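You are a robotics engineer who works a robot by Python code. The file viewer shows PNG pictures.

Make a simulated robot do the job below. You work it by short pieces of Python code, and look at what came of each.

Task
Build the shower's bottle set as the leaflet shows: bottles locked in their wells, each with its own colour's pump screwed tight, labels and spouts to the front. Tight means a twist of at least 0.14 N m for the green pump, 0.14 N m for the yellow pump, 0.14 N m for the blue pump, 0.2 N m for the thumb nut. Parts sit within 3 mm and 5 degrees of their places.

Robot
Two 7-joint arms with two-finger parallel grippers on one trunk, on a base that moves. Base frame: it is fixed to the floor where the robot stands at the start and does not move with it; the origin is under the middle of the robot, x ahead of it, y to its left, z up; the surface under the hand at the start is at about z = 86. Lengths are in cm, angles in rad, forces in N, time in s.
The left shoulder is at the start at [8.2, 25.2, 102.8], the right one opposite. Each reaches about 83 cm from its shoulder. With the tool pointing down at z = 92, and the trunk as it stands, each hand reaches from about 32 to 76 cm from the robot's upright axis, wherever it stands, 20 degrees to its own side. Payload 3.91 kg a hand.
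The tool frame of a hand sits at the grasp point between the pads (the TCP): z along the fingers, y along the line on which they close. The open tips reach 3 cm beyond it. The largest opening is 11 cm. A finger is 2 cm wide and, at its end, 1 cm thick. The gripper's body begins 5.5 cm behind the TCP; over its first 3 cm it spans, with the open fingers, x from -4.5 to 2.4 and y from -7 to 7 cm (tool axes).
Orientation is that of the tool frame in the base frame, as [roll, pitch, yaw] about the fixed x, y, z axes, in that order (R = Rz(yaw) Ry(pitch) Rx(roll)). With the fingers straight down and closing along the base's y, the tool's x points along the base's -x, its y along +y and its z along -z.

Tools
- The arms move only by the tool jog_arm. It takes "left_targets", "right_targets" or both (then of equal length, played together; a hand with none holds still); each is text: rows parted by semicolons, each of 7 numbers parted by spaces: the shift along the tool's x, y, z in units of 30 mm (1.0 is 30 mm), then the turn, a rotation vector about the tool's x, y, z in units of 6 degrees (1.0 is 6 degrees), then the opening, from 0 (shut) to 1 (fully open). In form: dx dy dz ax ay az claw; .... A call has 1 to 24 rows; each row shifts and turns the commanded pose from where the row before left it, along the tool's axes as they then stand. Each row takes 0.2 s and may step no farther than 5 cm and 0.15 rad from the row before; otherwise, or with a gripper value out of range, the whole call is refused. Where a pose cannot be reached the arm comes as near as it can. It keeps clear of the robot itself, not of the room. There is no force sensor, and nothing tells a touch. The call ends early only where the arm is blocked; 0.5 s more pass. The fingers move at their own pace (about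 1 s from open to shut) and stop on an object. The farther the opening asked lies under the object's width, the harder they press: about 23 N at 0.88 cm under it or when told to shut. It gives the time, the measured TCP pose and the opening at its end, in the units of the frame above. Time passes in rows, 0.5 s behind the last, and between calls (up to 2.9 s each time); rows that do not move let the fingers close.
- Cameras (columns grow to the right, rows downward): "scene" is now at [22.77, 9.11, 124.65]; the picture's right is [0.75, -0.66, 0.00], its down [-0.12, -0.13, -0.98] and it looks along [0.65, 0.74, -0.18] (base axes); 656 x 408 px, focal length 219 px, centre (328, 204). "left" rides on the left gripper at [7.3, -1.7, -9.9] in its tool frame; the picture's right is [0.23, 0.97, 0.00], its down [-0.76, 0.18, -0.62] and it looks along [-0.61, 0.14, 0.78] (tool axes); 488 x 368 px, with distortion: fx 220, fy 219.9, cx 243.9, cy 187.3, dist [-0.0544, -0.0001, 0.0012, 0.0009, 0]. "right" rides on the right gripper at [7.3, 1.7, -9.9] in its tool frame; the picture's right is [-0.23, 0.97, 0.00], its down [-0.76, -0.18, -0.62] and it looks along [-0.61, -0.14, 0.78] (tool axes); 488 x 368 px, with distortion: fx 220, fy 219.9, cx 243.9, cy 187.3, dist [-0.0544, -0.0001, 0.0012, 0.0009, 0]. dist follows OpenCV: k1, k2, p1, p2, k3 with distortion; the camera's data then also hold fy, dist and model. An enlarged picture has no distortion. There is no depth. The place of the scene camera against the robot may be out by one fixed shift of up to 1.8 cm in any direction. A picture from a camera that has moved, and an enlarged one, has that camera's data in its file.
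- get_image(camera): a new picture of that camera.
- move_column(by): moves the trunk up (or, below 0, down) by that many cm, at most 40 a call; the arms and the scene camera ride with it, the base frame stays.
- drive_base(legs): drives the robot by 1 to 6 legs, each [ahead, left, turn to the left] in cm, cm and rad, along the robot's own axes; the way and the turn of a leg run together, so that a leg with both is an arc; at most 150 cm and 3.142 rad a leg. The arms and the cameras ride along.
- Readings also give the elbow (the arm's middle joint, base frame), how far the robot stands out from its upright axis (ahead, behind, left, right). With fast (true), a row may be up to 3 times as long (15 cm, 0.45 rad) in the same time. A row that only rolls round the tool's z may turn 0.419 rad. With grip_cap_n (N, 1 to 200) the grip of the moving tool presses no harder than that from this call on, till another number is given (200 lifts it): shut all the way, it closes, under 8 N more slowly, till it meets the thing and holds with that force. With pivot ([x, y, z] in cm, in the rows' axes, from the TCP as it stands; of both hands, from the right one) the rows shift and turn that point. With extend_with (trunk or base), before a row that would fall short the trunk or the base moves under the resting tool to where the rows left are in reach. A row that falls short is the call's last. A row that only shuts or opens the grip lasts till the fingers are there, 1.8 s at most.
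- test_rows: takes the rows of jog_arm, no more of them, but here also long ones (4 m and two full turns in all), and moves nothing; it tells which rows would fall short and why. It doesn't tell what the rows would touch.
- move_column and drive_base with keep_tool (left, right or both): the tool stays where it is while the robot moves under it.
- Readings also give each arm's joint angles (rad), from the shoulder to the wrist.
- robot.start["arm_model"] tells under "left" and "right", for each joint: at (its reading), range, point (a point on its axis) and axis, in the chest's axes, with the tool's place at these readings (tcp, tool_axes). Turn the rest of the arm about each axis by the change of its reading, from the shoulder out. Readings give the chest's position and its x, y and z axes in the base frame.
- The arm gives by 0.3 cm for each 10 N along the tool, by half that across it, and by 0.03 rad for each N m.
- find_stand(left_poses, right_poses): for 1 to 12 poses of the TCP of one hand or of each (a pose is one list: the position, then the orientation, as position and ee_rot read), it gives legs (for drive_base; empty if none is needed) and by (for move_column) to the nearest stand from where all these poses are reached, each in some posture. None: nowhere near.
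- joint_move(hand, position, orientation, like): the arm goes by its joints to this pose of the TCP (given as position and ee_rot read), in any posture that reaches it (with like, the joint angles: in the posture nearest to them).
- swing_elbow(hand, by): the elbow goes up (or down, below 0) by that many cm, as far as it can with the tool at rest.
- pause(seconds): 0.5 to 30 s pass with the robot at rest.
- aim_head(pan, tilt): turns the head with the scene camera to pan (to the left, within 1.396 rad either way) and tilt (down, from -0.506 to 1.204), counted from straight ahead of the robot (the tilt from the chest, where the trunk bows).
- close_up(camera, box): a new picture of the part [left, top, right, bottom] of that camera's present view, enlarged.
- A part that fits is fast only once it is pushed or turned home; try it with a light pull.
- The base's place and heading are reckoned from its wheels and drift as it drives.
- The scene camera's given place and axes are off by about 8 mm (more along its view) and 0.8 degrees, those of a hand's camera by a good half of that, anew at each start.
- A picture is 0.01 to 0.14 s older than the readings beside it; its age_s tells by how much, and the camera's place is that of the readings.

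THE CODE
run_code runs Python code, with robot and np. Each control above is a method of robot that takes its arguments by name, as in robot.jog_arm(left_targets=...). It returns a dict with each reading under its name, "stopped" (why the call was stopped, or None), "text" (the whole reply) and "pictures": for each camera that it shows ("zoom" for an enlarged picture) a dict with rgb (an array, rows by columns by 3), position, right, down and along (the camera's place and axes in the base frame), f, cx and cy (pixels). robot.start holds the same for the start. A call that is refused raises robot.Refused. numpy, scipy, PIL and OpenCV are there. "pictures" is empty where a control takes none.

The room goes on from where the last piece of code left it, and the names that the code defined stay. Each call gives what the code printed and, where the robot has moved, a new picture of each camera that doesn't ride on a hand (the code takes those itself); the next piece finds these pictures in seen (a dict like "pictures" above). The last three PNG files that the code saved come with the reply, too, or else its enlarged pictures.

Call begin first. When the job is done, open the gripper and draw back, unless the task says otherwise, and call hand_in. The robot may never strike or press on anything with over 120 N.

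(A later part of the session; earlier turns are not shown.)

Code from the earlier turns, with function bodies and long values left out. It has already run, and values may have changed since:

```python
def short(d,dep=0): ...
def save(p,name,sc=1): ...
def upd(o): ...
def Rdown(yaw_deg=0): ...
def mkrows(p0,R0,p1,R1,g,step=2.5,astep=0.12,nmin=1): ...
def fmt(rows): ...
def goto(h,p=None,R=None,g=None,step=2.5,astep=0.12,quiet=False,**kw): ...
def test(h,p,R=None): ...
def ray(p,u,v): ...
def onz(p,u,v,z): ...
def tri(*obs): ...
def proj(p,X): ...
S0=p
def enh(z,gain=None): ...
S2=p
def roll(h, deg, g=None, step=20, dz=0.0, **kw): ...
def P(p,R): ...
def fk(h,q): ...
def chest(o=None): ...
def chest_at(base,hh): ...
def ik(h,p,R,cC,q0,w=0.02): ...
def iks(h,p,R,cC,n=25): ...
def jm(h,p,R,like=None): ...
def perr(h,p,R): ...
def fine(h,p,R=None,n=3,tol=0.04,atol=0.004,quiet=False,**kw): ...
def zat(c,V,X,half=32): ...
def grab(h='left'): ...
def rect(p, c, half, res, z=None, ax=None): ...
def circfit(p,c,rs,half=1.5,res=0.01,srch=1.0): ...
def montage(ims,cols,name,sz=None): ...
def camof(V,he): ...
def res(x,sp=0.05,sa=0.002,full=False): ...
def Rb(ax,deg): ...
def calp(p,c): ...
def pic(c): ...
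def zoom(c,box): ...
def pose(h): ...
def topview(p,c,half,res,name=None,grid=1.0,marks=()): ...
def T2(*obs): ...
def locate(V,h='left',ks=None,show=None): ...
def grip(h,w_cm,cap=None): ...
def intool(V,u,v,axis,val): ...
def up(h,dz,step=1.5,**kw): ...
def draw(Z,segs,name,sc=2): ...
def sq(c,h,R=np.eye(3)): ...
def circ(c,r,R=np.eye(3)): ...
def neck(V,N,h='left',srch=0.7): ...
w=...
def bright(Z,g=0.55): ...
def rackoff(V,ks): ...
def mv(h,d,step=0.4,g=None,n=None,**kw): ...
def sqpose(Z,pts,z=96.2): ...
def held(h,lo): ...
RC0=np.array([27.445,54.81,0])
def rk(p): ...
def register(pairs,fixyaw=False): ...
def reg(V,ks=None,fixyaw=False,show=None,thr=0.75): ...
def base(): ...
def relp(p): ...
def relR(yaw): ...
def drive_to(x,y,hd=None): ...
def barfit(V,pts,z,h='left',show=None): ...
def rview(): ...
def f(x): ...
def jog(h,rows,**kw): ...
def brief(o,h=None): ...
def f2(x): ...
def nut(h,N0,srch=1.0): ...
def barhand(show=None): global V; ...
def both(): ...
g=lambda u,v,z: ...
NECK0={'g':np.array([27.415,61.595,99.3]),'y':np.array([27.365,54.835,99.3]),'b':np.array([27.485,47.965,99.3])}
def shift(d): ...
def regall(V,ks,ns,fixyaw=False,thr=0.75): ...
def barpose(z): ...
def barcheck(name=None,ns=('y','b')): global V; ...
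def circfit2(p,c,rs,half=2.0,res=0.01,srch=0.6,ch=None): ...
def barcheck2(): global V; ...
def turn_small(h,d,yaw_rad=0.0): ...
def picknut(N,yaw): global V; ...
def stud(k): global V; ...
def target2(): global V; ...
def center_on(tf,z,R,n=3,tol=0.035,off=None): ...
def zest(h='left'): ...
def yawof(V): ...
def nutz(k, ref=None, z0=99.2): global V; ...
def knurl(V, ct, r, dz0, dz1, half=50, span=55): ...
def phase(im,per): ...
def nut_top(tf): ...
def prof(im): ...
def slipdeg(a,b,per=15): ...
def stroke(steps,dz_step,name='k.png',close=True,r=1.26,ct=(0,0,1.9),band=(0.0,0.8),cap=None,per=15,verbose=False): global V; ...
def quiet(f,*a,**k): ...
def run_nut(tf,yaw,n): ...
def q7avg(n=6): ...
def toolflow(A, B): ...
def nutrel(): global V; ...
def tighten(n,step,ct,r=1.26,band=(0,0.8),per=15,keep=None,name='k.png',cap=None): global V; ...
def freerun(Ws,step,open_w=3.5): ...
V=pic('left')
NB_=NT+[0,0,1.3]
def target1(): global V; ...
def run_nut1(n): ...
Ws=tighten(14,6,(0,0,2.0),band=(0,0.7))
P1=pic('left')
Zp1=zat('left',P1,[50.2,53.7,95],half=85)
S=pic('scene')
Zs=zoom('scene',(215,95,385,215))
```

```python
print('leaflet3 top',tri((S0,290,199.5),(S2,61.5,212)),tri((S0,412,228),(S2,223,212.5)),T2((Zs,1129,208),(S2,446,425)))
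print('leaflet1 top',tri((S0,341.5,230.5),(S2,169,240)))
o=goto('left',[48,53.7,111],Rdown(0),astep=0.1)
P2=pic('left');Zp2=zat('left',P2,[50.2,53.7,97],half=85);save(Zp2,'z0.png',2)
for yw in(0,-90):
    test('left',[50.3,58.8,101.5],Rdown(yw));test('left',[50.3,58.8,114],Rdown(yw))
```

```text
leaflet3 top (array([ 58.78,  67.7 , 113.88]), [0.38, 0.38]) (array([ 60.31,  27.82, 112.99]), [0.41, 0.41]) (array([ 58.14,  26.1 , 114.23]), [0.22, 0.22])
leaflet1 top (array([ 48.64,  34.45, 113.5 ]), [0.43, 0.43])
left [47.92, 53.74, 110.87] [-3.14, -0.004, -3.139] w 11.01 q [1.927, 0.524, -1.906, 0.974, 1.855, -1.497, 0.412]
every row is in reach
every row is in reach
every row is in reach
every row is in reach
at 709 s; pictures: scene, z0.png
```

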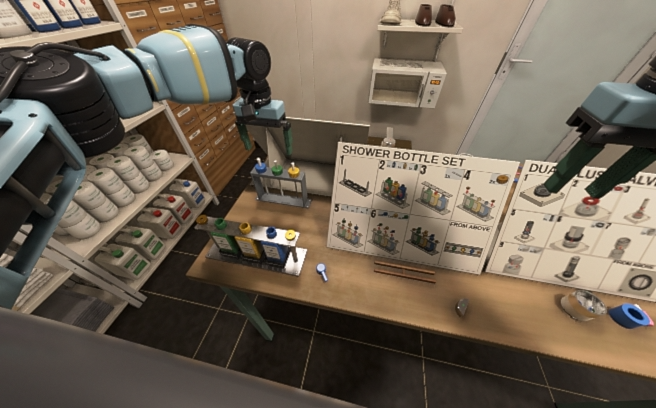

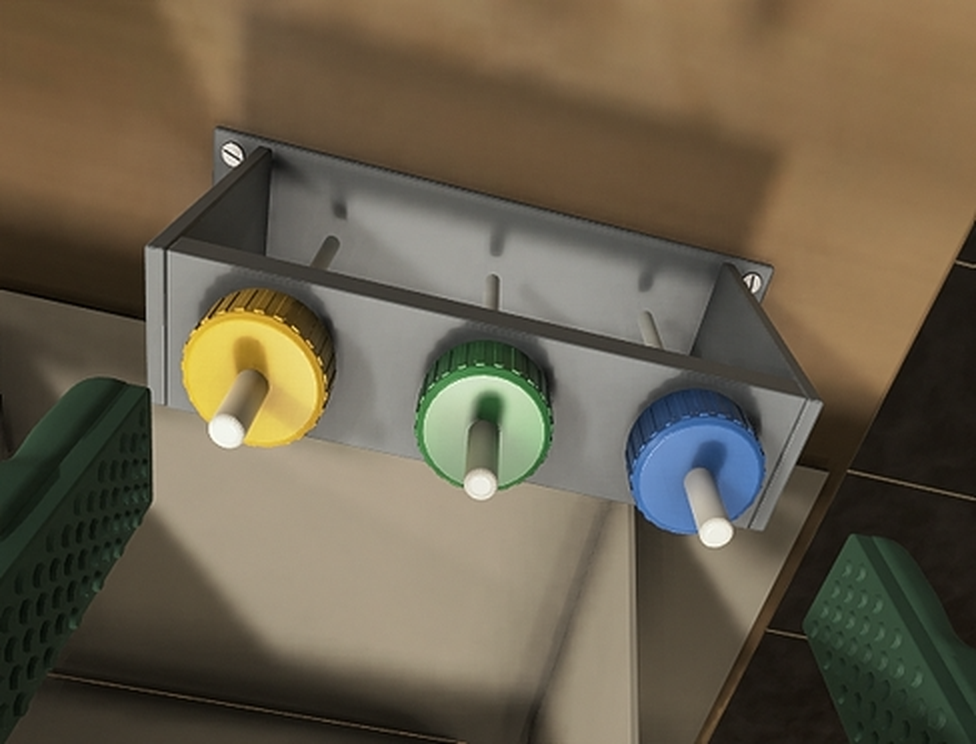

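```python
PU={}
for k,a,b,ta,tb in[('y',(247,562),(226,432),(345,203),(333,241)),('g',(459,603),(480,484),(510,244),(492,279)),('b',(658,641),(716,533),(666,284),(646,316))]:
    X,e=T2((Zp1,*a),(Zp2,*b));print(k,'stem',X,e,'tube',T2((Zp1,*ta),(Zp2,*tb)));PU[k]=X
print('collar top',T2((Zp1,268,482),(Zp2,253,381)),T2((Zp1,471,522),(Zp2,484,428)),T2((Zp1,660,560),(Zp2,699,477)))
print('stand top corners',T2((Zp1,163,356),(Zp2,145,247)),T2((Zp1,786,491),(Zp2,823,402)))
for k in PU:
    c=PU[k]*[1,1,0]+[0,0,100.1];Z=zat('left',P2,c,half=36)
    print(k,circfit2(Z,c,np.arange(1.3,1.7,0.02),half=2.4,srch=0.5)[:3],circfit2(Z,PU[k],np.arange(0.22,0.38,0.01),half=1.2,srch=0.4)[:3])
```

```text
y stem [ 50.09  48.14 102.8 ] [0.06, 0.06] tube (array([49.89, 48.19, 88.81]), [0.04, 0.04])
g stem [ 50.08  53.61 102.8 ] [0.05, 0.05] tube (array([49.9 , 53.58, 88.79]), [0.06, 0.06])
b stem [ 50.1   59.08 102.78] [0.03, 0.03] tube (array([49.9 , 59.  , 88.85]), [0.03, 0.03])
collar top (array([ 50.01,  48.14, 100.25]), [0.06, 0.06]) (array([ 49.96,  53.61, 100.24]), [0.05, 0.05]) (array([ 50.1 ,  59.1 , 100.11]), [0.01, 0.01])
stand top corners (array([48.13, 45.22, 98.54]), [0.07, 0.07]) (array([48.13, 62.01, 98.45]), [0.01, 0.01])
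y (array([ 50.115,  48.065, 100.1  ]), np.float64(1.6400000000000003), np.float64(0.5242991029435078)) (array([ 50.075,  48.075, 102.8  ]), np.float64(0.3700000000000001), np.float64(0.8817006909563841))
g (array([ 50.175,  53.585, 100.1  ]), np.float64(1.4800000000000002), np.float64(0.8259710090894126)) (array([ 50.085,  53.565, 102.8  ]), np.float64(0.3700000000000001), np.float64(0.8792957276383293))
b (array([ 50.185,  59.105, 100.1  ]), np.float64(1.4800000000000002), np.float64(0.5796508984118827)) (array([ 50.095,  59.035, 102.78 ]), np.float64(0.3700000000000001), np.float64(0.9053123257784248))
at 709 s; pictures: 2289_zoom.png, 2290_zoom.png, 2291_zoom.png
```

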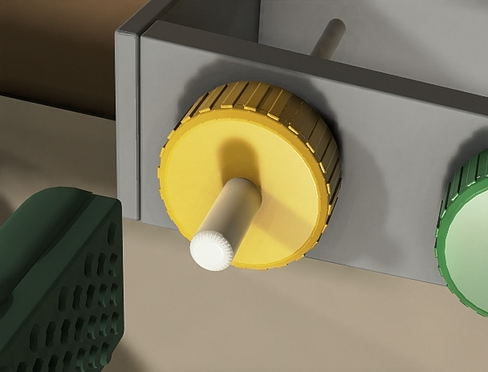

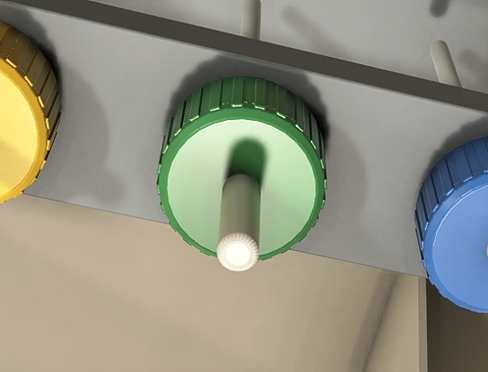

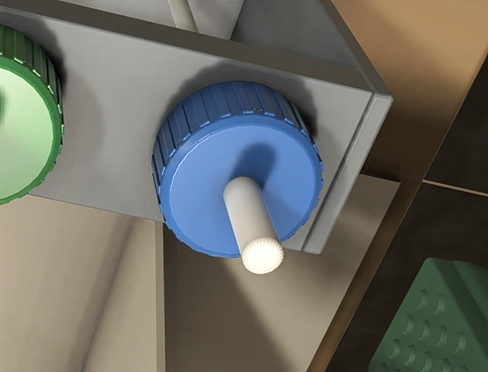

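```python
def stem(X0,srch=0.6,h='left'):
    global V
    V=pic(h);Z=zat(h,V,X0,half=32);X,r,sc,im=circfit2(Z,X0,np.arange(0.34,0.41,0.01),half=1.3,srch=srch)
    print('stem',X.round(2),round(r,2),round(sc,2),'in tool',(V['R'].T@(X-V['tcp'])).round(2),'tcp',V['tcp'].round(2));return X
def collar(X0,srch=0.5):
    global V
    V=pic('left');Z=zat('left',V,X0,half=45);X,r,sc,im=circfit2(Z,X0,np.arange(1.42,1.54,0.01),half=2.3,srch=srch)
    print('collar',X.round(2),round(r,2),round(sc,2),'in tool',(V['R'].T@(X-V['tcp'])).round(2));return X
def pickpump(k):
    global V
    X=PU[k].copy()
    o=goto('left',[X[0],X[1],108],Rdown(0),g=4.3/11,step=2,quiet=True);X=stem(X)
    o=goto('left',[X[0],X[1],104],Rdown(0),step=1,quiet=True);X=stem(X);C=collar(X*[1,1,0]+[0,0,100.25])
    o=goto('left',[C[0],C[1],101.75],Rdown(0),step=0.6,quiet=True);X=stem(X);C=collar(X*[1,1,0]+[0,0,100.25])
    e=C-V['tcp'];o=mv('left',[e[0],e[1],101.7-V['tcp'][2]]);X=stem(X);C=collar(X*[1,1,0]+[0,0,100.25])
    o=grip('left',0);X=stem(X);C=collar(X*[1,1,0]+[0,0,100.25])
    return V['R'].T@(X-V['tcp']),V['R'].T@(C-V['tcp'])
ST_,CT_=pickpump('g')
save(zat('left',V,w([1,0,2]),half=75),'z0.png',2)
```

```text
stem [ 50.02  53.64 102.8 ] 0.34 0.66 in tool [-0.04  0.07  5.33] tcp [ 49.98  53.55 108.13]
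stem [ 49.95  53.7  102.8 ] 0.38 0.8 in tool [ 0.12 -0.08  1.03] tcp [ 50.07  53.77 103.83]
collar [ 50.02  53.7  100.25] 1.49 0.59 in tool [ 0.05 -0.09  3.58]
stem [ 49.9   53.74 102.8 ] 0.37 0.95 in tool [ 0.13 -0.01 -1.02] tcp [ 50.04  53.75 101.78]
collar [ 49.98  53.76 100.25] 1.48 0.56 in tool [0.06 0.01 1.53]
stem [ 49.91  53.72 102.8 ] 0.37 0.95 in tool [ 0.13 -0.04 -1.05] tcp [ 50.04  53.75 101.75]
collar [ 49.98  53.74 100.25] 1.48 0.56 in tool [ 0.06 -0.01  1.5 ]
width 3.21 None
stem [ 49.92  53.7  102.8 ] 0.37 0.92 in tool [ 0.12 -0.05 -1.05] tcp [ 50.04  53.74 101.75]
collar [ 49.99  53.71 100.25] 1.48 0.59 in tool [ 0.05 -0.03  1.5 ]
at 714 s; pictures: scene, z0.png
```

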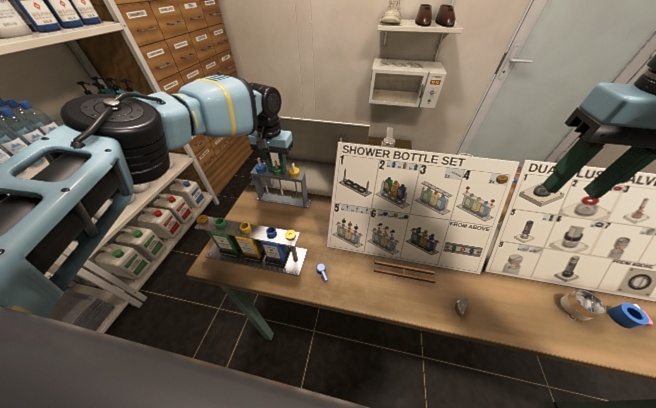

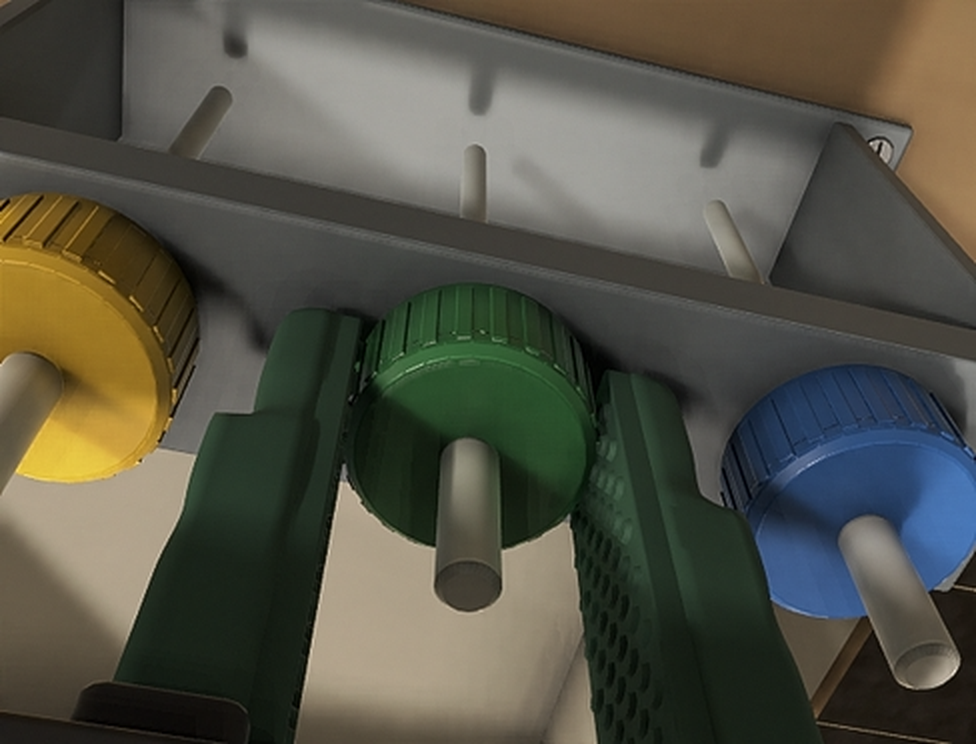

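```python
def liftpump():
    global V
    p0,R0=pose('left')
    for z in(103.5,107,110.5,113.6):
        o=goto('left',[p0[0],p0[1],z],Rdown(0),step=0.8,quiet=True);held('left',3.0)
        V=pic('left');X=stem(w(ST_))
        if np.linalg.norm(V['R'].T@(X-V['tcp'])-ST_)>0.15: raise RuntimeError('pump shifted')
liftpump()
Z=zat('left',V,w([0,0,12]),half=36)
draw(Z,[(np.array([w([0,0,6]),w([0,0,13.05])]),(255,0,0)),(circ(w([0,0,13.05]),0.25,V['R']),(255,0,0))],'z0.png')
S=pic('scene');save(zat('scene',S,w([0,0,7]),half=34),'z1.png',1.5)
```

```text
stem [ 49.92  53.5  104.47] 0.37 0.89 in tool [ 0.12 -0.05 -1.05] tcp [ 50.04  53.56 103.42]
stem [ 50.04  53.84 108.31] 0.36 0.86 in tool [ 0.13 -0.05 -1.05] tcp [ 50.16  53.88 107.26]
stem [ 50.04  53.62 111.41] 0.37 0.74 in tool [ 0.11 -0.05 -1.05] tcp [ 50.15  53.67 110.36]
stem [ 49.66  53.75 114.8 ] 0.37 0.75 in tool [ 0.11 -0.05 -1.05] tcp [ 49.77  53.79 113.76]
at 719 s; pictures: scene, z0.png, z1.png
```

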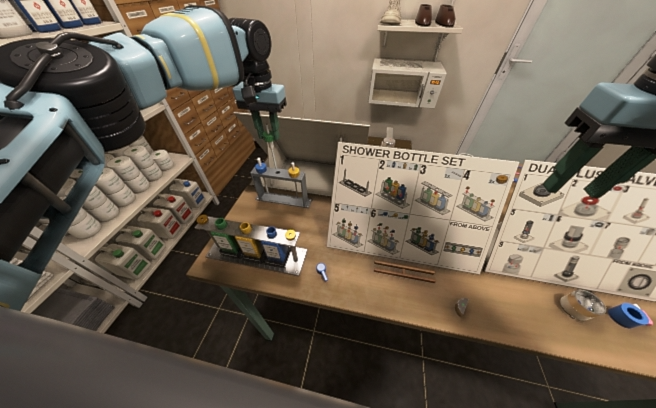

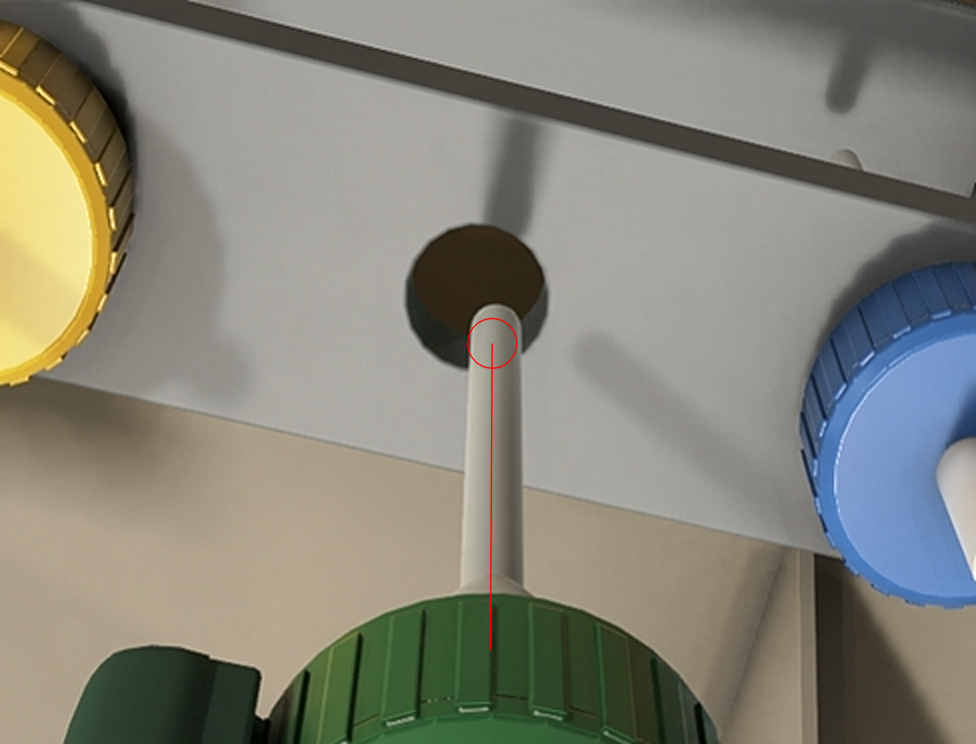

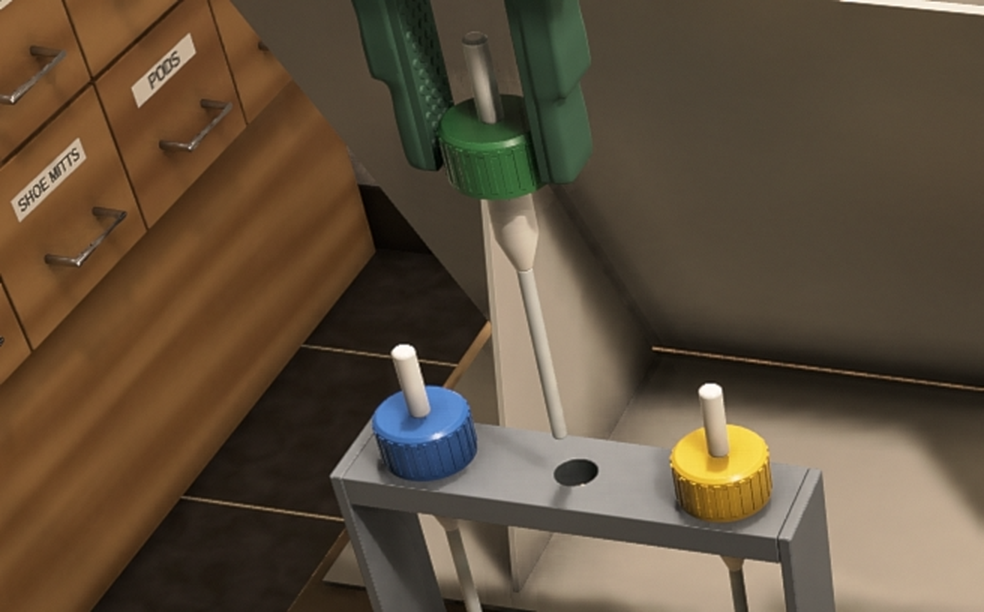

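```python
o=mv('left',[0,0,0.8]);N=rk(NECK0['g'])
o=goto('left',[38,58,114.5],Rdown(30),step=1.5,quiet=True);held('left',3.0)
o=goto('left',[N[0],N[1],114.3],Rdown(110),step=1.5,astep=0.1);held('left',3.0)
V=pic('left');X=stem(w(ST_));Xg=neck(V,N);Xy=neck(V,rk(NECK0['y']));DG=Xg-Xy;print(DG)
Z=zat('left',V,w([0,0,13]),half=36)
draw(Z,[(np.array([w([0,0,6]),w([0,0,13.05])]),(255,0,0)),(circ(w([0,0,13.05]),0.25,V['R']),(255,0,0)),(circ(Xg,0.96),(255,255,0))],'z0.png')
def targ():
    global V
    V=pic('left');return neck(V,rk(NECK0['y']))+DG
e=Xg-w([0.08,0,13.1]);print(e)
if np.linalg.norm(e[:2])<0.6:
    o=goto('left',[V['tcp'][0]+e[0],V['tcp'][1]+e[1],110],Rdown(110),step=0.7,quiet=True)
    center_on(targ,107,Rdown(110),n=1,off=np.array([0.05,0,7]));stem(w(ST_))
    center_on(targ,103.0,Rdown(110),n=3,off=np.array([0.04,-0.02,3.25]),tol=0.04);stem(w(ST_))
S=pic('scene');save(zat('scene',S,w([0,0,3]),half=24),'z1.png',1.5)
```

```text
left [27.66, 60.45, 114.41] [3.141, -0.002, -1.219] w 3.21 q [2.302, 1.157, -2.072, 1.937, 1.808, -1.543, 2.644]
stem [ 27.78  60.4  115.52] 0.37 0.68 in tool [ 0.11 -0.05 -1.05] tcp [ 27.69  60.48 114.47]
neck [27.61 60.54 99.3 ] 0.97 0.75 in tool [-0.11  0.04 15.17]
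neck [27.6  53.78 99.3 ] 0.97 0.81 in tool [ 6.23  2.39 15.18]
[0.01125233 6.75990741 0.        ]
[-0.10232256  0.15715942 -2.06837398]
neck [27.57 53.79 99.3 ] 0.97 0.84 in tool [ 6.51  2.29 10.6 ]
  err [ 0.078 -0.11 ] tcp z 109.88 tilt [-0.0036  0.0023  0.0029]
neck [27.54 53.81 99.3 ] 0.97 0.82 in tool [6.46 2.2  7.73]
  err [ 0.091 -0.011] tcp z 107.06
stem [ 27.56  60.49 108.11] 0.38 0.72 in tool [ 0.12 -0.05 -1.05] tcp [ 27.47  60.6  107.06]
neck [27.54 53.81 99.3 ] 0.97 0.83 in tool [6.46 2.2  7.73]
  err [ 0.063 -0.01 ] tcp z 107.06 tilt [ 0.0045  0.0033 -0.0057]
neck [27.54 53.76 99.3 ] 0.94 0.84 in tool [6.23 2.46 3.65]
  err [-0.184  0.102] tcp z 103.0 tilt [ 0.0066 -0.0054  0.002 ]
neck [27.63 53.77 99.3 ] 0.96 0.84 in tool [6.47 2.31 3.69]
  err [ 0.065 -0.078] tcp z 102.95 tilt [-0.0058  0.0009  0.0062]
neck [27.66 53.72 99.3 ] 0.94 0.83 in tool [6.41 2.29 3.77]
  err [-0.029 -0.022] tcp z 103.03
stem [ 27.76  60.45 104.08] 0.38 0.71 in tool [ 0.12 -0.05 -1.05] tcp [ 27.67  60.55 103.03]
at 730 s; pictures: scene, z0.png, z1.png
```

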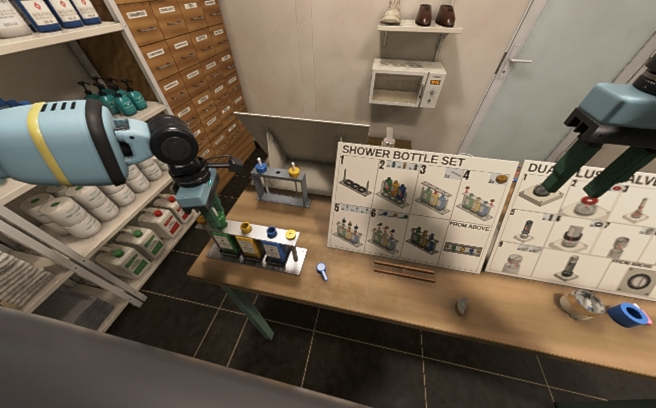

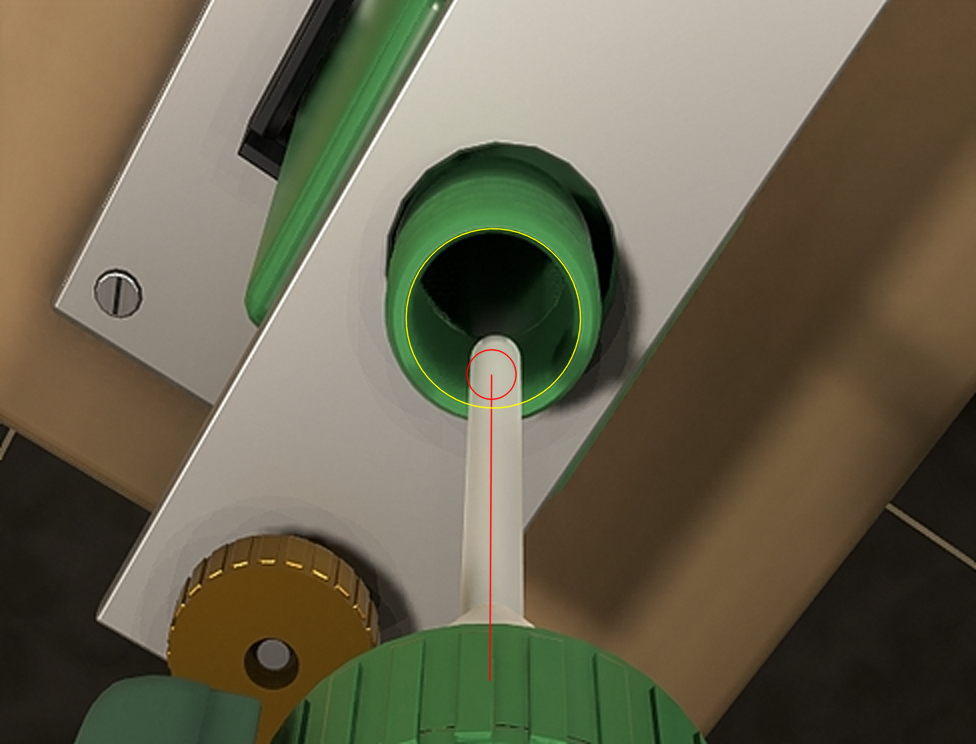

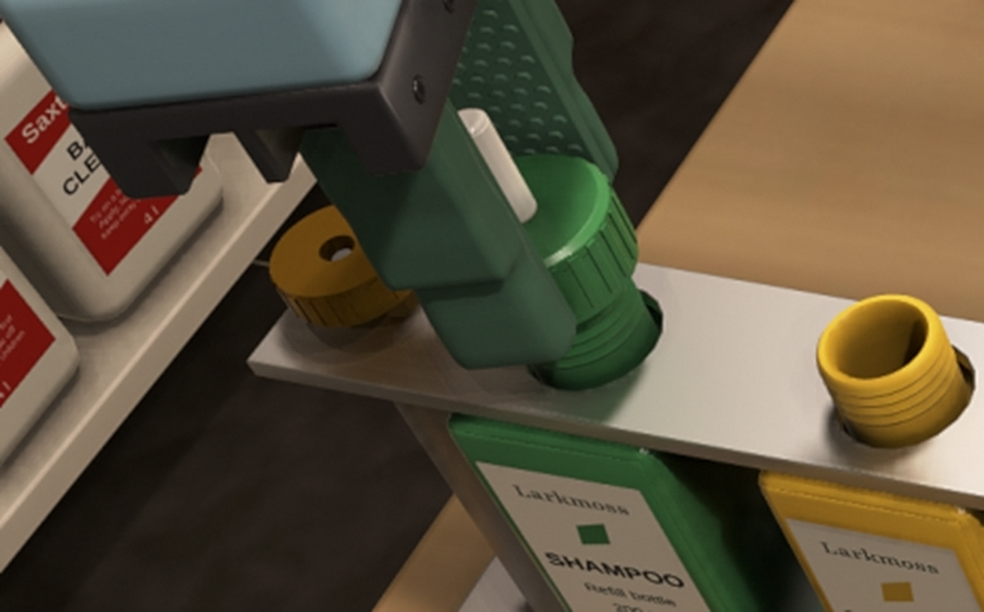

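```python
def seatdown(nmax=9,step=0.2):
    global V
    zs=[zest().mean()];stall=0
    for i in range(nmax):
        o=mv('left',[0,0,-step]);zs.append(zest().mean());V=pic('left');X=quiet(stem,w(ST_))
        print(i,round(zs[-1],2),'cmd',round(zs[0]-step*(i+1),2),(V['R'].T@(X-V['tcp'])).round(2))
        if zs[-1]-(zs[0]-step*(i+1))>0.3: break
    return zs[-1]
z=seatdown()
S=pic('scene');save(zat('scene',S,w([0,0,3]),half=24),'z1.png',1.5)
k=knurl(V,CT_,1.68,0.3,1.5,half=60);save(k,'k.png',2)
```

```text
0 102.8 cmd 102.74 [ 0.12 -0.05 -1.05]
1 102.55 cmd 102.54 [ 0.12 -0.05 -1.05]
2 102.53 cmd 102.34 [ 0.12 -0.05 -1.05]
3 102.28 cmd 102.14 [ 0.13 -0.04 -1.05]
4 102.12 cmd 101.94 [ 0.13 -0.04 -1.05]
5 102.11 cmd 101.74 [ 0.13 -0.04 -1.05]
at 733 s; pictures: scene, z1.png, k.png
```

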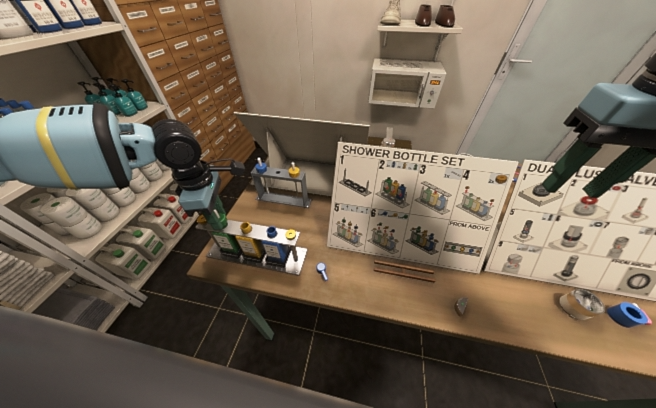

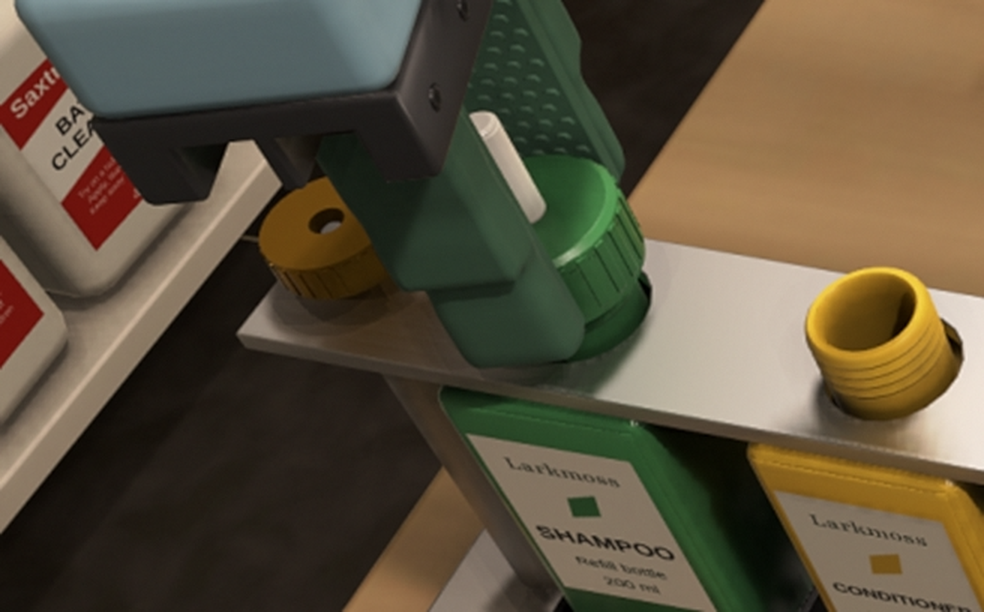

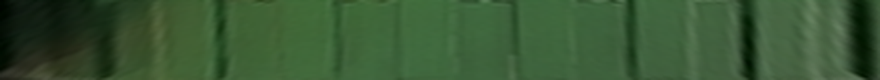

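```python
_knurl=knurl
def knurl(V,ct,r,dz0,dz1,half=None,span=55): return _knurl(V,ct,r,dz0,dz1,half=(50 if r<1.5 else 62),span=span)
tot,sl=stroke([37.5]*8,0.2,close=False,r=1.68,ct=CT_,band=(0.3,1.5),verbose=True)
stem(w(ST_))
S=pic('scene');save(zat('scene',S,w([0,0,3]),half=24),'z1.png',1.5)
```

```text
37.5 [102.09 102.1  102.06] (0.0, 0.9, -0.03) 3.21
75.0 [101.96 102.12 102.08] (0.0, 0.7, 0.2) 3.21
112.5 [101.92 102.02 102.12] (0.0, 0.8, 0.07) 3.21
150.0 [101.99 102.01 102.06] (0.0, 0.9, 0.08) 3.21
187.5 [101.96 102.07 102.04] (0.0, 1.0, -0.05) 3.21
225.0 [101.9  101.88 101.91] (0.0, 0.9, -0.12) 3.21
262.5 [101.9  101.77 101.83] (0.0, 0.9, 0.06) 3.21
300.0 [101.87 101.87 101.77] (0.0, 0.9, -0.24) 3.21
stroke 300.0 [(0.0, 0.9, -0.03), (0.0, 0.7, 0.2), (0.0, 0.8, 0.07), (0.0, 0.9, 0.08), (0.0, 1.0, -0.05), (0.0, 0.9, -0.12), (0.0, 0.9, 0.06), (0.0, 0.9, -0.24)] z 101.84 w 3.21 q7 -2.564
stem [ 27.77  60.54 102.91] 0.39 0.58 in tool [ 0.15 -0.05 -1.05] tcp [ 27.62  60.52 101.87]
at 740 s; pictures: scene, k.png, z1.png
```

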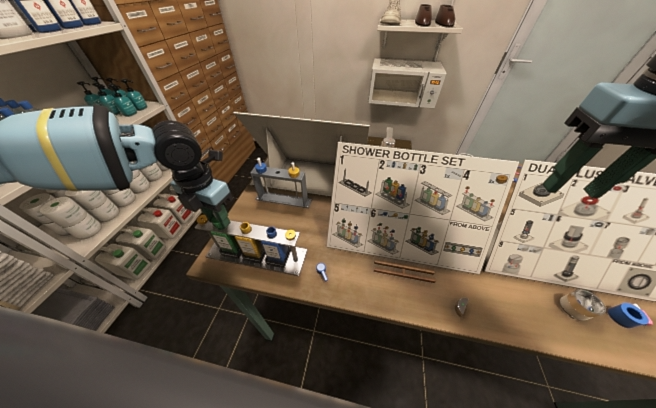

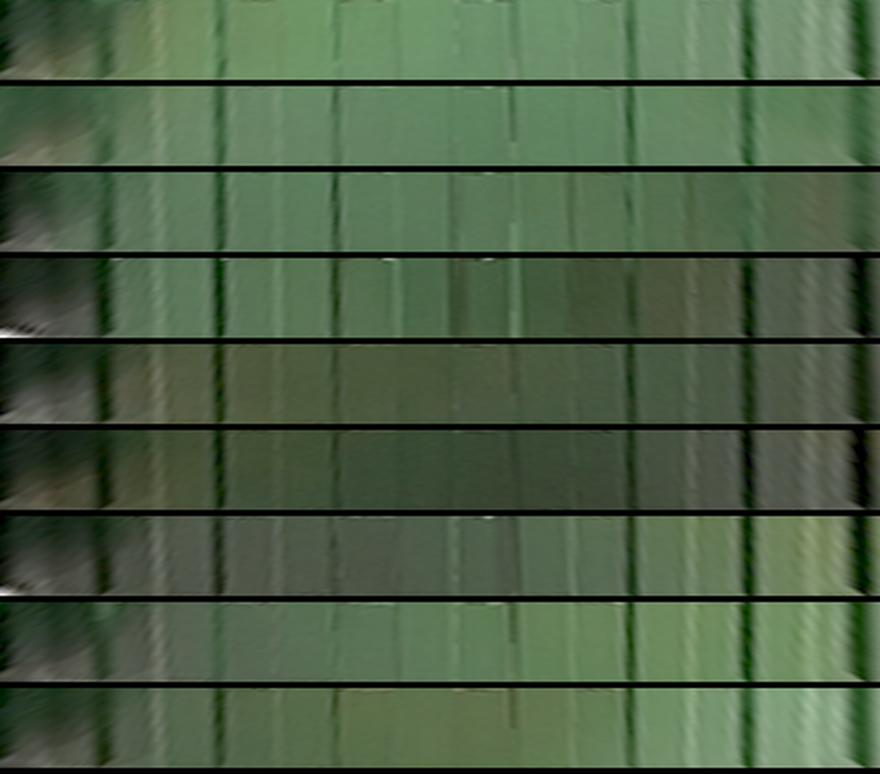

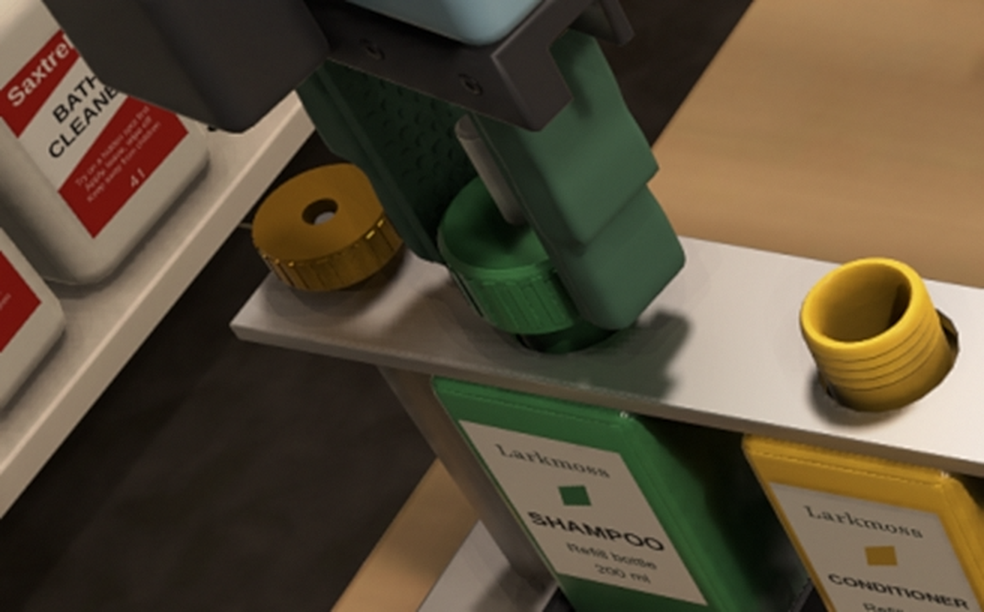

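```python
def run_pump(tf,yaw,n,ztop,back=None,cap=16):
    # ztop: collar top height now
    global V
    for i in range(n):
        zt=max(ztop+1.4,100.95)
        quiet(center_on,tf,zt,Rdown(yaw),off=np.array([0,0,2.5]),n=3,tol=0.05)
        T=quiet(tf);X=quiet(collar,np.array([T[0],T[1],ztop]));c,d=V['position'],X-V['position'];t=((T-c)[:2]@d[:2])/(d[:2]@d[:2]);ztop=(c+t*d)[2]
        print('collar top',round(ztop,2),'tcp',V['tcp'].round(2));ct=np.array([0,0,V['tcp'][2]-ztop])
        tot,sl=stroke([37.5]*8,0.32,r=1.68,ct=ct,band=(0.3,1.4),cap=cap)
        ztop-=0.32*tot/360
        quiet(grip,'left',4.3);roll('left',-tot,step=23)
        if sl: return True,ztop
    return False,ztop
o=grip('left',4.3);o=roll('left',-300,step=23)
sl,ZT=run_pump(targ,110,4,100.35);print(sl,ZT)
```

```text
width 4.28 None
collar top 100.35 tcp [ 27.6   60.45 101.85]
stroke 300.0 [(0.0, 0.9, -0.25), (0.0, 0.7, -0.08), (0.0, 0.8, -0.06), (0.0, 0.9, 0.09), (0.0, 1.0, 0.11), (0.0, 0.9, -0.28), (0.0, 0.9, -0.02), (0.0, 0.9, -0.05)] z 101.47 w 3.19 q7 -2.546
collar top 99.96 tcp [ 27.71  60.46 101.51]
stroke 300.0 [(0.0, 0.9, -0.32), (0.0, 0.7, -0.39), (0.0, 0.8, -0.11), (-0.25, 0.9, -0.37), (-0.25, 0.9, -0.16), (-0.25, 0.9, -0.4), (0.0, 0.9, -0.38), (0.0, 0.9, -0.46)] z 101.31 w 3.19 q7 -2.564
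collar top 99.83 tcp [ 27.6   60.67 101.08]
stroke 187.5 [(0.0, 0.9, 0.1), (0.0, 0.7, 0.26), (0.0, 0.8, 0.19), (0.0, 0.9, 0.02), (-5.0, 0.8, 0.23)] z 100.84 w 3.22 q7 -0.588
True 99.66673813260799
at 778 s; pictures: scene, k.png
```

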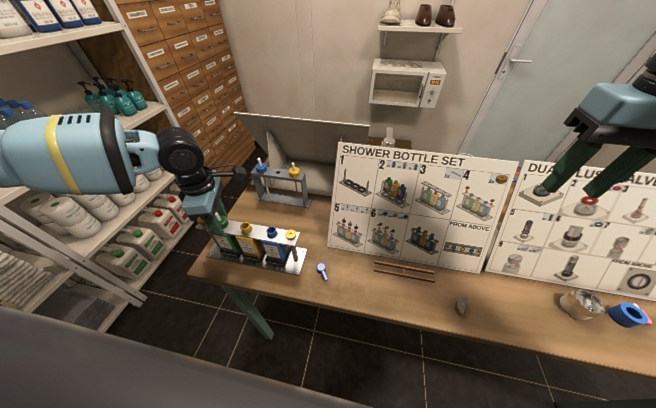

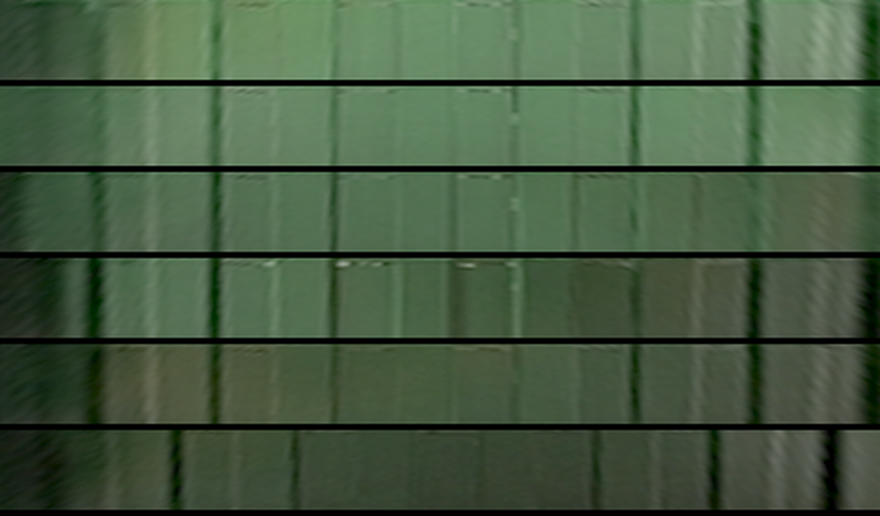

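```python
quiet(center_on,targ,101.05,Rdown(110),off=np.array([0,0,2.5]),n=3,tol=0.05);print(zest())
o=roll('left',-6);o=roll('left',6)
Ws=tighten(14,6,(0,0,1.4),r=1.68,band=(0.3,1.4),cap=16)
tq=freerun(Ws,6,open_w=4.3)
S=pic('scene');save(zat('scene',S,w([0,0,3]),half=24),'z1.png',1.5)
```

```text
[101.06 101.11 101.01]
6 slip -5.0 0.8 lag 0.16 q7 2.578 w 3.21 z 101.06
12 slip -5.0 0.7 lag 0.31 q7 2.48 w 3.21 z 101.07
18 slip -5.75 0.9 lag 0.74 q7 2.381 w 3.25 z 101.13
24 slip -6.5 0.8 lag 0.39 q7 2.272 w 3.25 z 101.16
30 slip -5.25 0.8 lag 0.37 q7 2.164 w 3.24 z 101.19
36 slip 7.0 0.6 lag 0.16 q7 2.056 w 3.19 z 101.13
42 slip -5.0 0.8 lag 0.69 q7 1.958 w 3.24 z 101.1
48 slip -6.5 0.8 lag 0.39 q7 1.847 w 3.25 z 101.12
54 slip -6.0 0.8 lag 0.25 q7 1.74 w 3.26 z 101.11
60 slip -5.5 0.9 lag 0.69 q7 1.639 w 3.24 z 101.12
66 slip -6.0 0.8 lag 0.41 q7 1.531 w 3.25 z 101.08
72 slip -6.25 0.8 lag 0.51 q7 1.426 w 3.25 z 101.08
78 slip -6.25 0.8 lag 0.36 q7 1.321 w 3.26 z 101.08
84 slip -5.75 0.9 lag 0.44 q7 1.216 w 3.22 z 101.1
twist N m [0.06 0.05 0.39 0.29 0.27 0.22 0.5  0.32 0.16 0.48 0.24 0.3  0.33 0.3 ]
at 801 s; pictures: scene, k.png, z1.png
```

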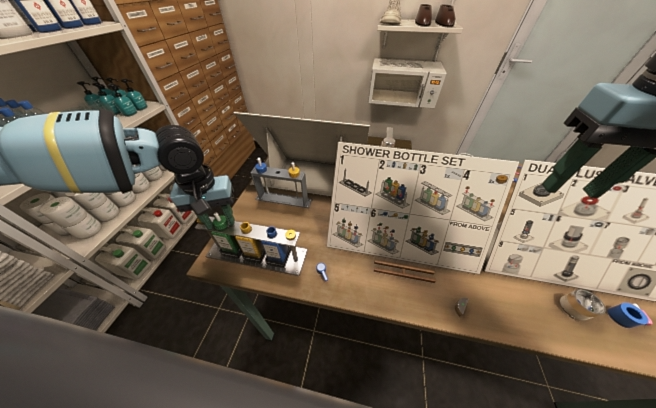

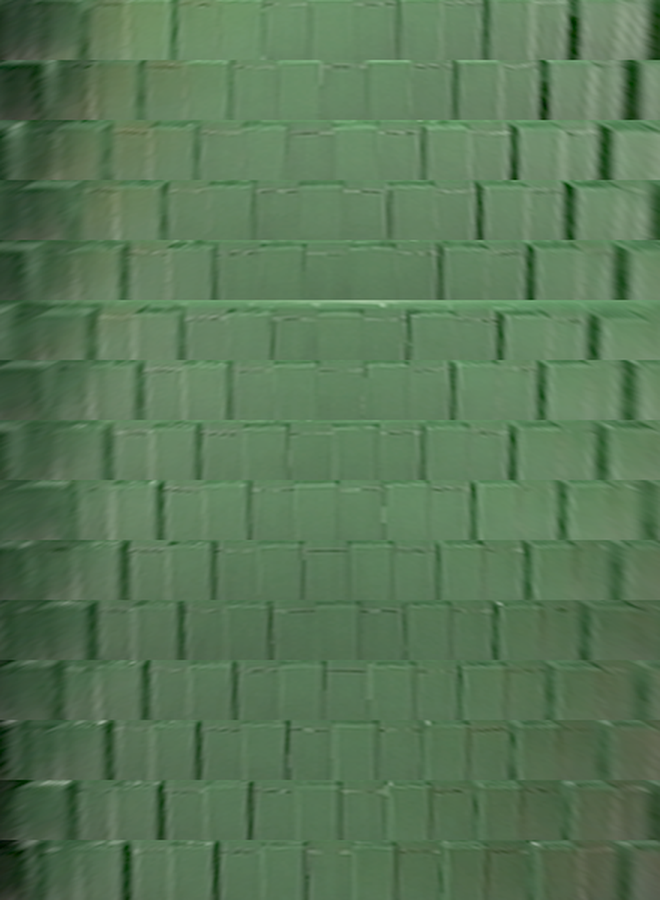

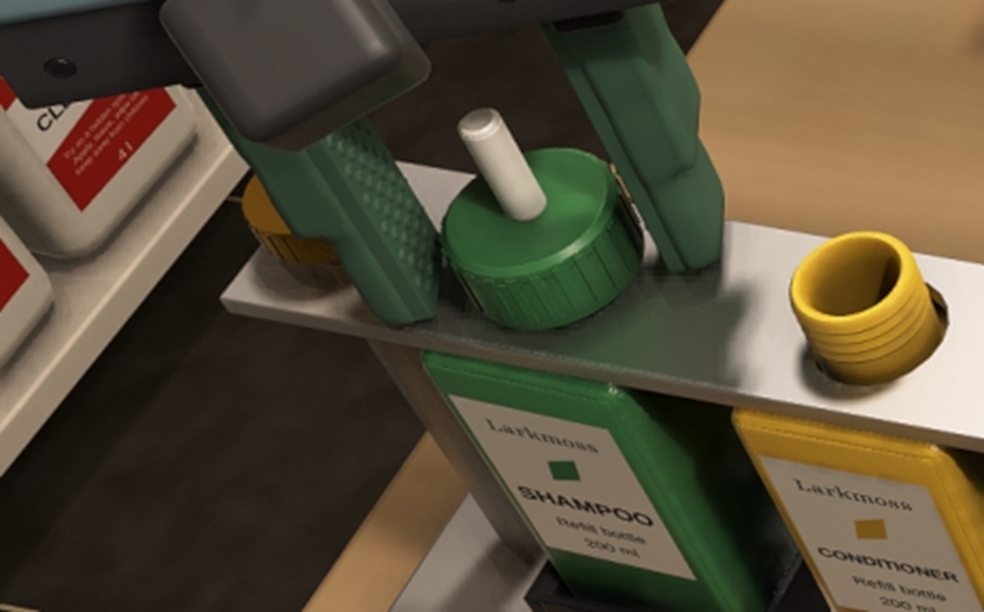

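```python
o=up('left',8,1.5)
o=goto('left',[36,52,110],Rdown(0),astep=0.14,quiet=True)
o=jog('left',[[0,0,0,0,0,0,4.3/11]],grip_cap_n=200)
ST_,CT_=pickpump('y')
liftpump()
Z=zat('left',V,w([0,0,12]),half=36)
draw(Z,[(np.array([w([0,0,6]),w([0,0,13.05])]),(255,0,0)),(circ(w([0,0,13.05]),0.25,V['R']),(255,0,0))],'z0.png')
```

```text
stem [ 49.96  48.18 102.8 ] 0.36 0.68 in tool [0.27 0.01 5.46] tcp [ 50.24  48.16 108.26]
stem [ 49.95  48.28 102.8 ] 0.38 0.83 in tool [-0.02  0.07  1.12] tcp [ 49.93  48.22 103.92]
collar [ 50.03  48.3  100.25] 1.48 0.6 in tool [-0.09  0.09  3.67]
stem [ 49.92  48.2  102.8 ] 0.37 0.95 in tool [-0.12  0.   -1.07] tcp [ 49.81  48.19 101.73]
collar [ 49.99  48.21 100.25] 1.48 0.59 in tool [-0.18  0.02  1.48]
stem [ 50.02  48.22 102.8 ] 0.37 0.95 in tool [ 0.11  0.06 -1.04] tcp [ 50.14  48.16 101.76]
collar [ 50.08  48.24 100.25] 1.48 0.59 in tool [0.05 0.09 1.51]
width 3.21 None
stem [ 49.99  48.22 102.8 ] 0.37 0.93 in tool [-0.01 -0.02 -0.93] tcp [ 49.98  48.23 101.87]
collar [ 50.04  48.22 100.25] 1.5 0.57 in tool [-0.06 -0.    1.62]
stem [ 50.09  48.19 104.28] 0.37 0.91 in tool [-0.01 -0.02 -0.93] tcp [ 50.08  48.21 103.35]
stem [ 49.9   48.15 107.82] 0.37 0.89 in tool [-0.01 -0.02 -0.93] tcp [ 49.89  48.18 106.9 ]
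stem [ 49.95  48.15 111.35] 0.38 0.8 in tool [-0.02 -0.02 -0.93] tcp [ 49.92  48.17 110.42]
stem [ 50.03  48.42 114.68] 0.38 0.74 in tool [-0.02 -0.02 -0.93] tcp [ 50.01  48.44 113.76]
at 815 s; pictures: scene, z0.png
```

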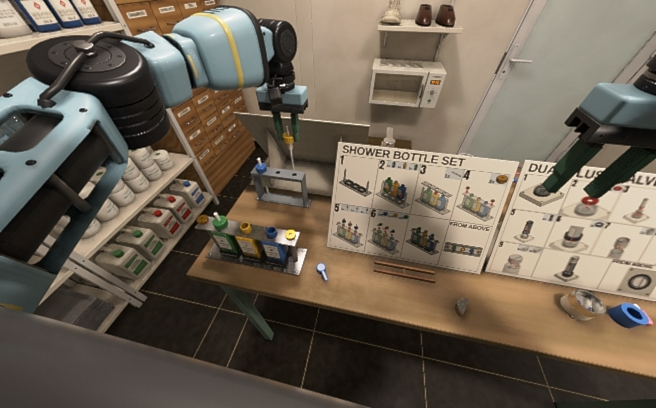

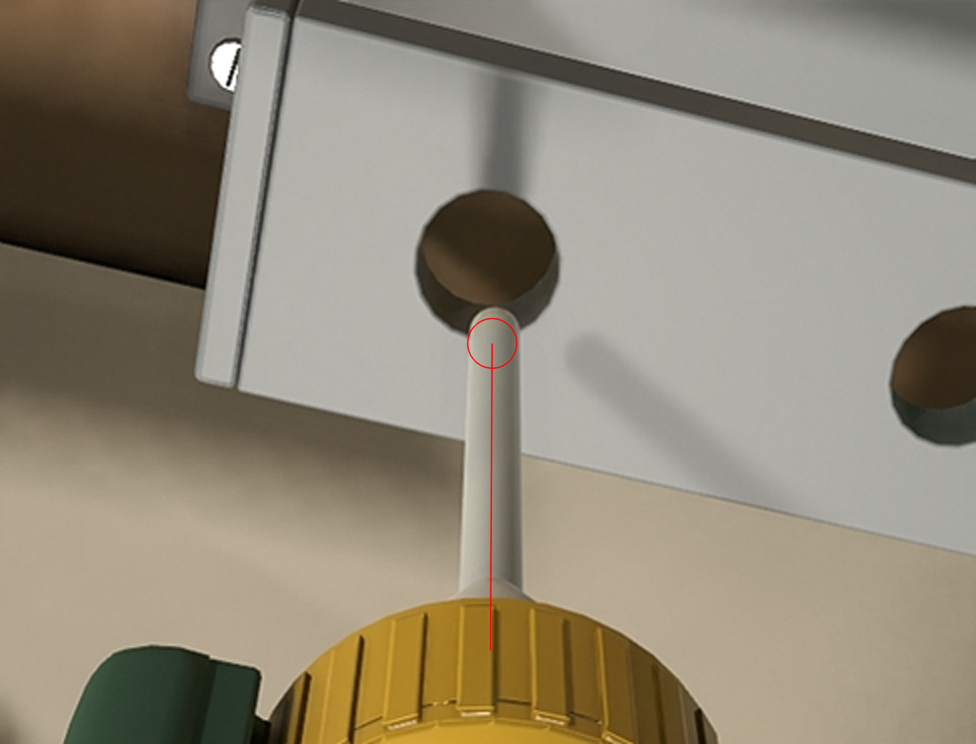

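```python
ST_=np.array([0.07,-0.02,-1.03]);CT_=np.array([0,0,1.52])
def insertpump(k,ref,yaw):
    global V,DG
    o=mv('left',[0,0,0.9]);N=rk(NECK0[k])
    o=goto('left',[38,N[1],114.7],Rdown(30),step=1.5,quiet=True);held('left',3.0)
    o=goto('left',[N[0],N[1],114.5],Rdown(yaw),step=1.5,astep=0.1);held('left',3.0)
    V=pic('left');X=stem(w(ST_));Xg=neck(V,N);DG=Xg-ref(V);print('DG',DG)
    Z=zat('left',V,w([0,0,13]),half=36)
    draw(Z,[(np.array([w([0,0,6]),w([0,0,13.05])]),(255,0,0)),(circ(Xg,0.96),(255,255,0))],'z0.png',sc=1.5)
    def tf():
        global V
        V=pic('left');return ref(V)+DG
    e=Xg-w([0.05,0,13.1]);print(e)
    assert np.linalg.norm(e[:2])<0.6
    o=goto('left',[V['tcp'][0]+e[0],V['tcp'][1]+e[1],110],Rdown(yaw),step=0.7,quiet=True)
    quiet(center_on,tf,107,Rdown(yaw),n=1,off=np.array([0.03,0,7]));stem(w(ST_))
    center_on(tf,103.0,Rdown(yaw),n=3,off=CT_+[0,0,1.75],tol=0.05);stem(w(ST_))
    return tf
tf_y=insertpump('y',lambda V:neck(V,rk(NECK0['b'])),105)
z=seatdown()
S=pic('scene');save(zat('scene',S,w([0,0,3]),half=24),'z1.png',1.5)
```

```text
left [27.56, 53.65, 114.51] [-3.141, -0.005, -1.308] w 3.21 q [2.37, 0.991, -2.14, 2.005, 1.885, -1.431, 2.728]
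stem [ 27.55  53.56 115.53] 0.38 0.72 in tool [ 0.08 -0.04 -1.03] tcp [ 27.49  53.63 114.5 ]
neck [27.55 53.77 99.3 ] 0.97 0.73 in tool [-0.16 -0.08 15.2 ]
neck [27.61 46.9  99.3 ] 0.97 0.82 in tool [ 6.49  1.65 15.21]
DG [-0.05856433  6.87019023  0.        ]
[ 0.02939079  0.22103118 -2.09828467]
stem [ 27.63  53.7  108.13] 0.38 0.72 in tool [ 0.09 -0.04 -1.03] tcp [ 27.57  53.78 107.1 ]
neck [27.76 46.9  99.3 ] 0.97 0.92 in tool [6.71 1.54 7.8 ]
  err [ 0.133 -0.009] tcp z 107.1 tilt [-0.0003 -0.0003 -0.0086]
neck [27.75 46.93 99.3 ] 0.96 0.92 in tool [6.82 1.77 3.6 ]
  err [ 0.016 -0.174] tcp z 102.9 tilt [-0.0008  0.0013  0.0023]
neck [27.53 46.84 99.3 ] 0.96 0.82 in tool [6.68 1.7  3.68]
  err [ 0.04  -0.025] tcp z 102.97 tilt [-0.0015  0.0032  0.0022]
stem [ 27.5   53.68 104.  ] 0.37 0.51 in tool [ 0.07 -0.04 -1.03] tcp [ 27.44  53.74 102.97]
0 102.89 cmd 102.81 [ 0.07 -0.04 -1.03]
1 102.66 cmd 102.61 [ 0.07 -0.04 -1.03]
2 102.46 cmd 102.41 [ 0.07 -0.04 -1.03]
3 102.09 cmd 102.21 [ 0.07 -0.04 -1.03]
4 102.18 cmd 102.01 [ 0.07 -0.04 -1.03]
5 102.18 cmd 101.81 [ 0.08 -0.03 -1.03]
at 829 s; pictures: scene, z0.png, z1.png
```

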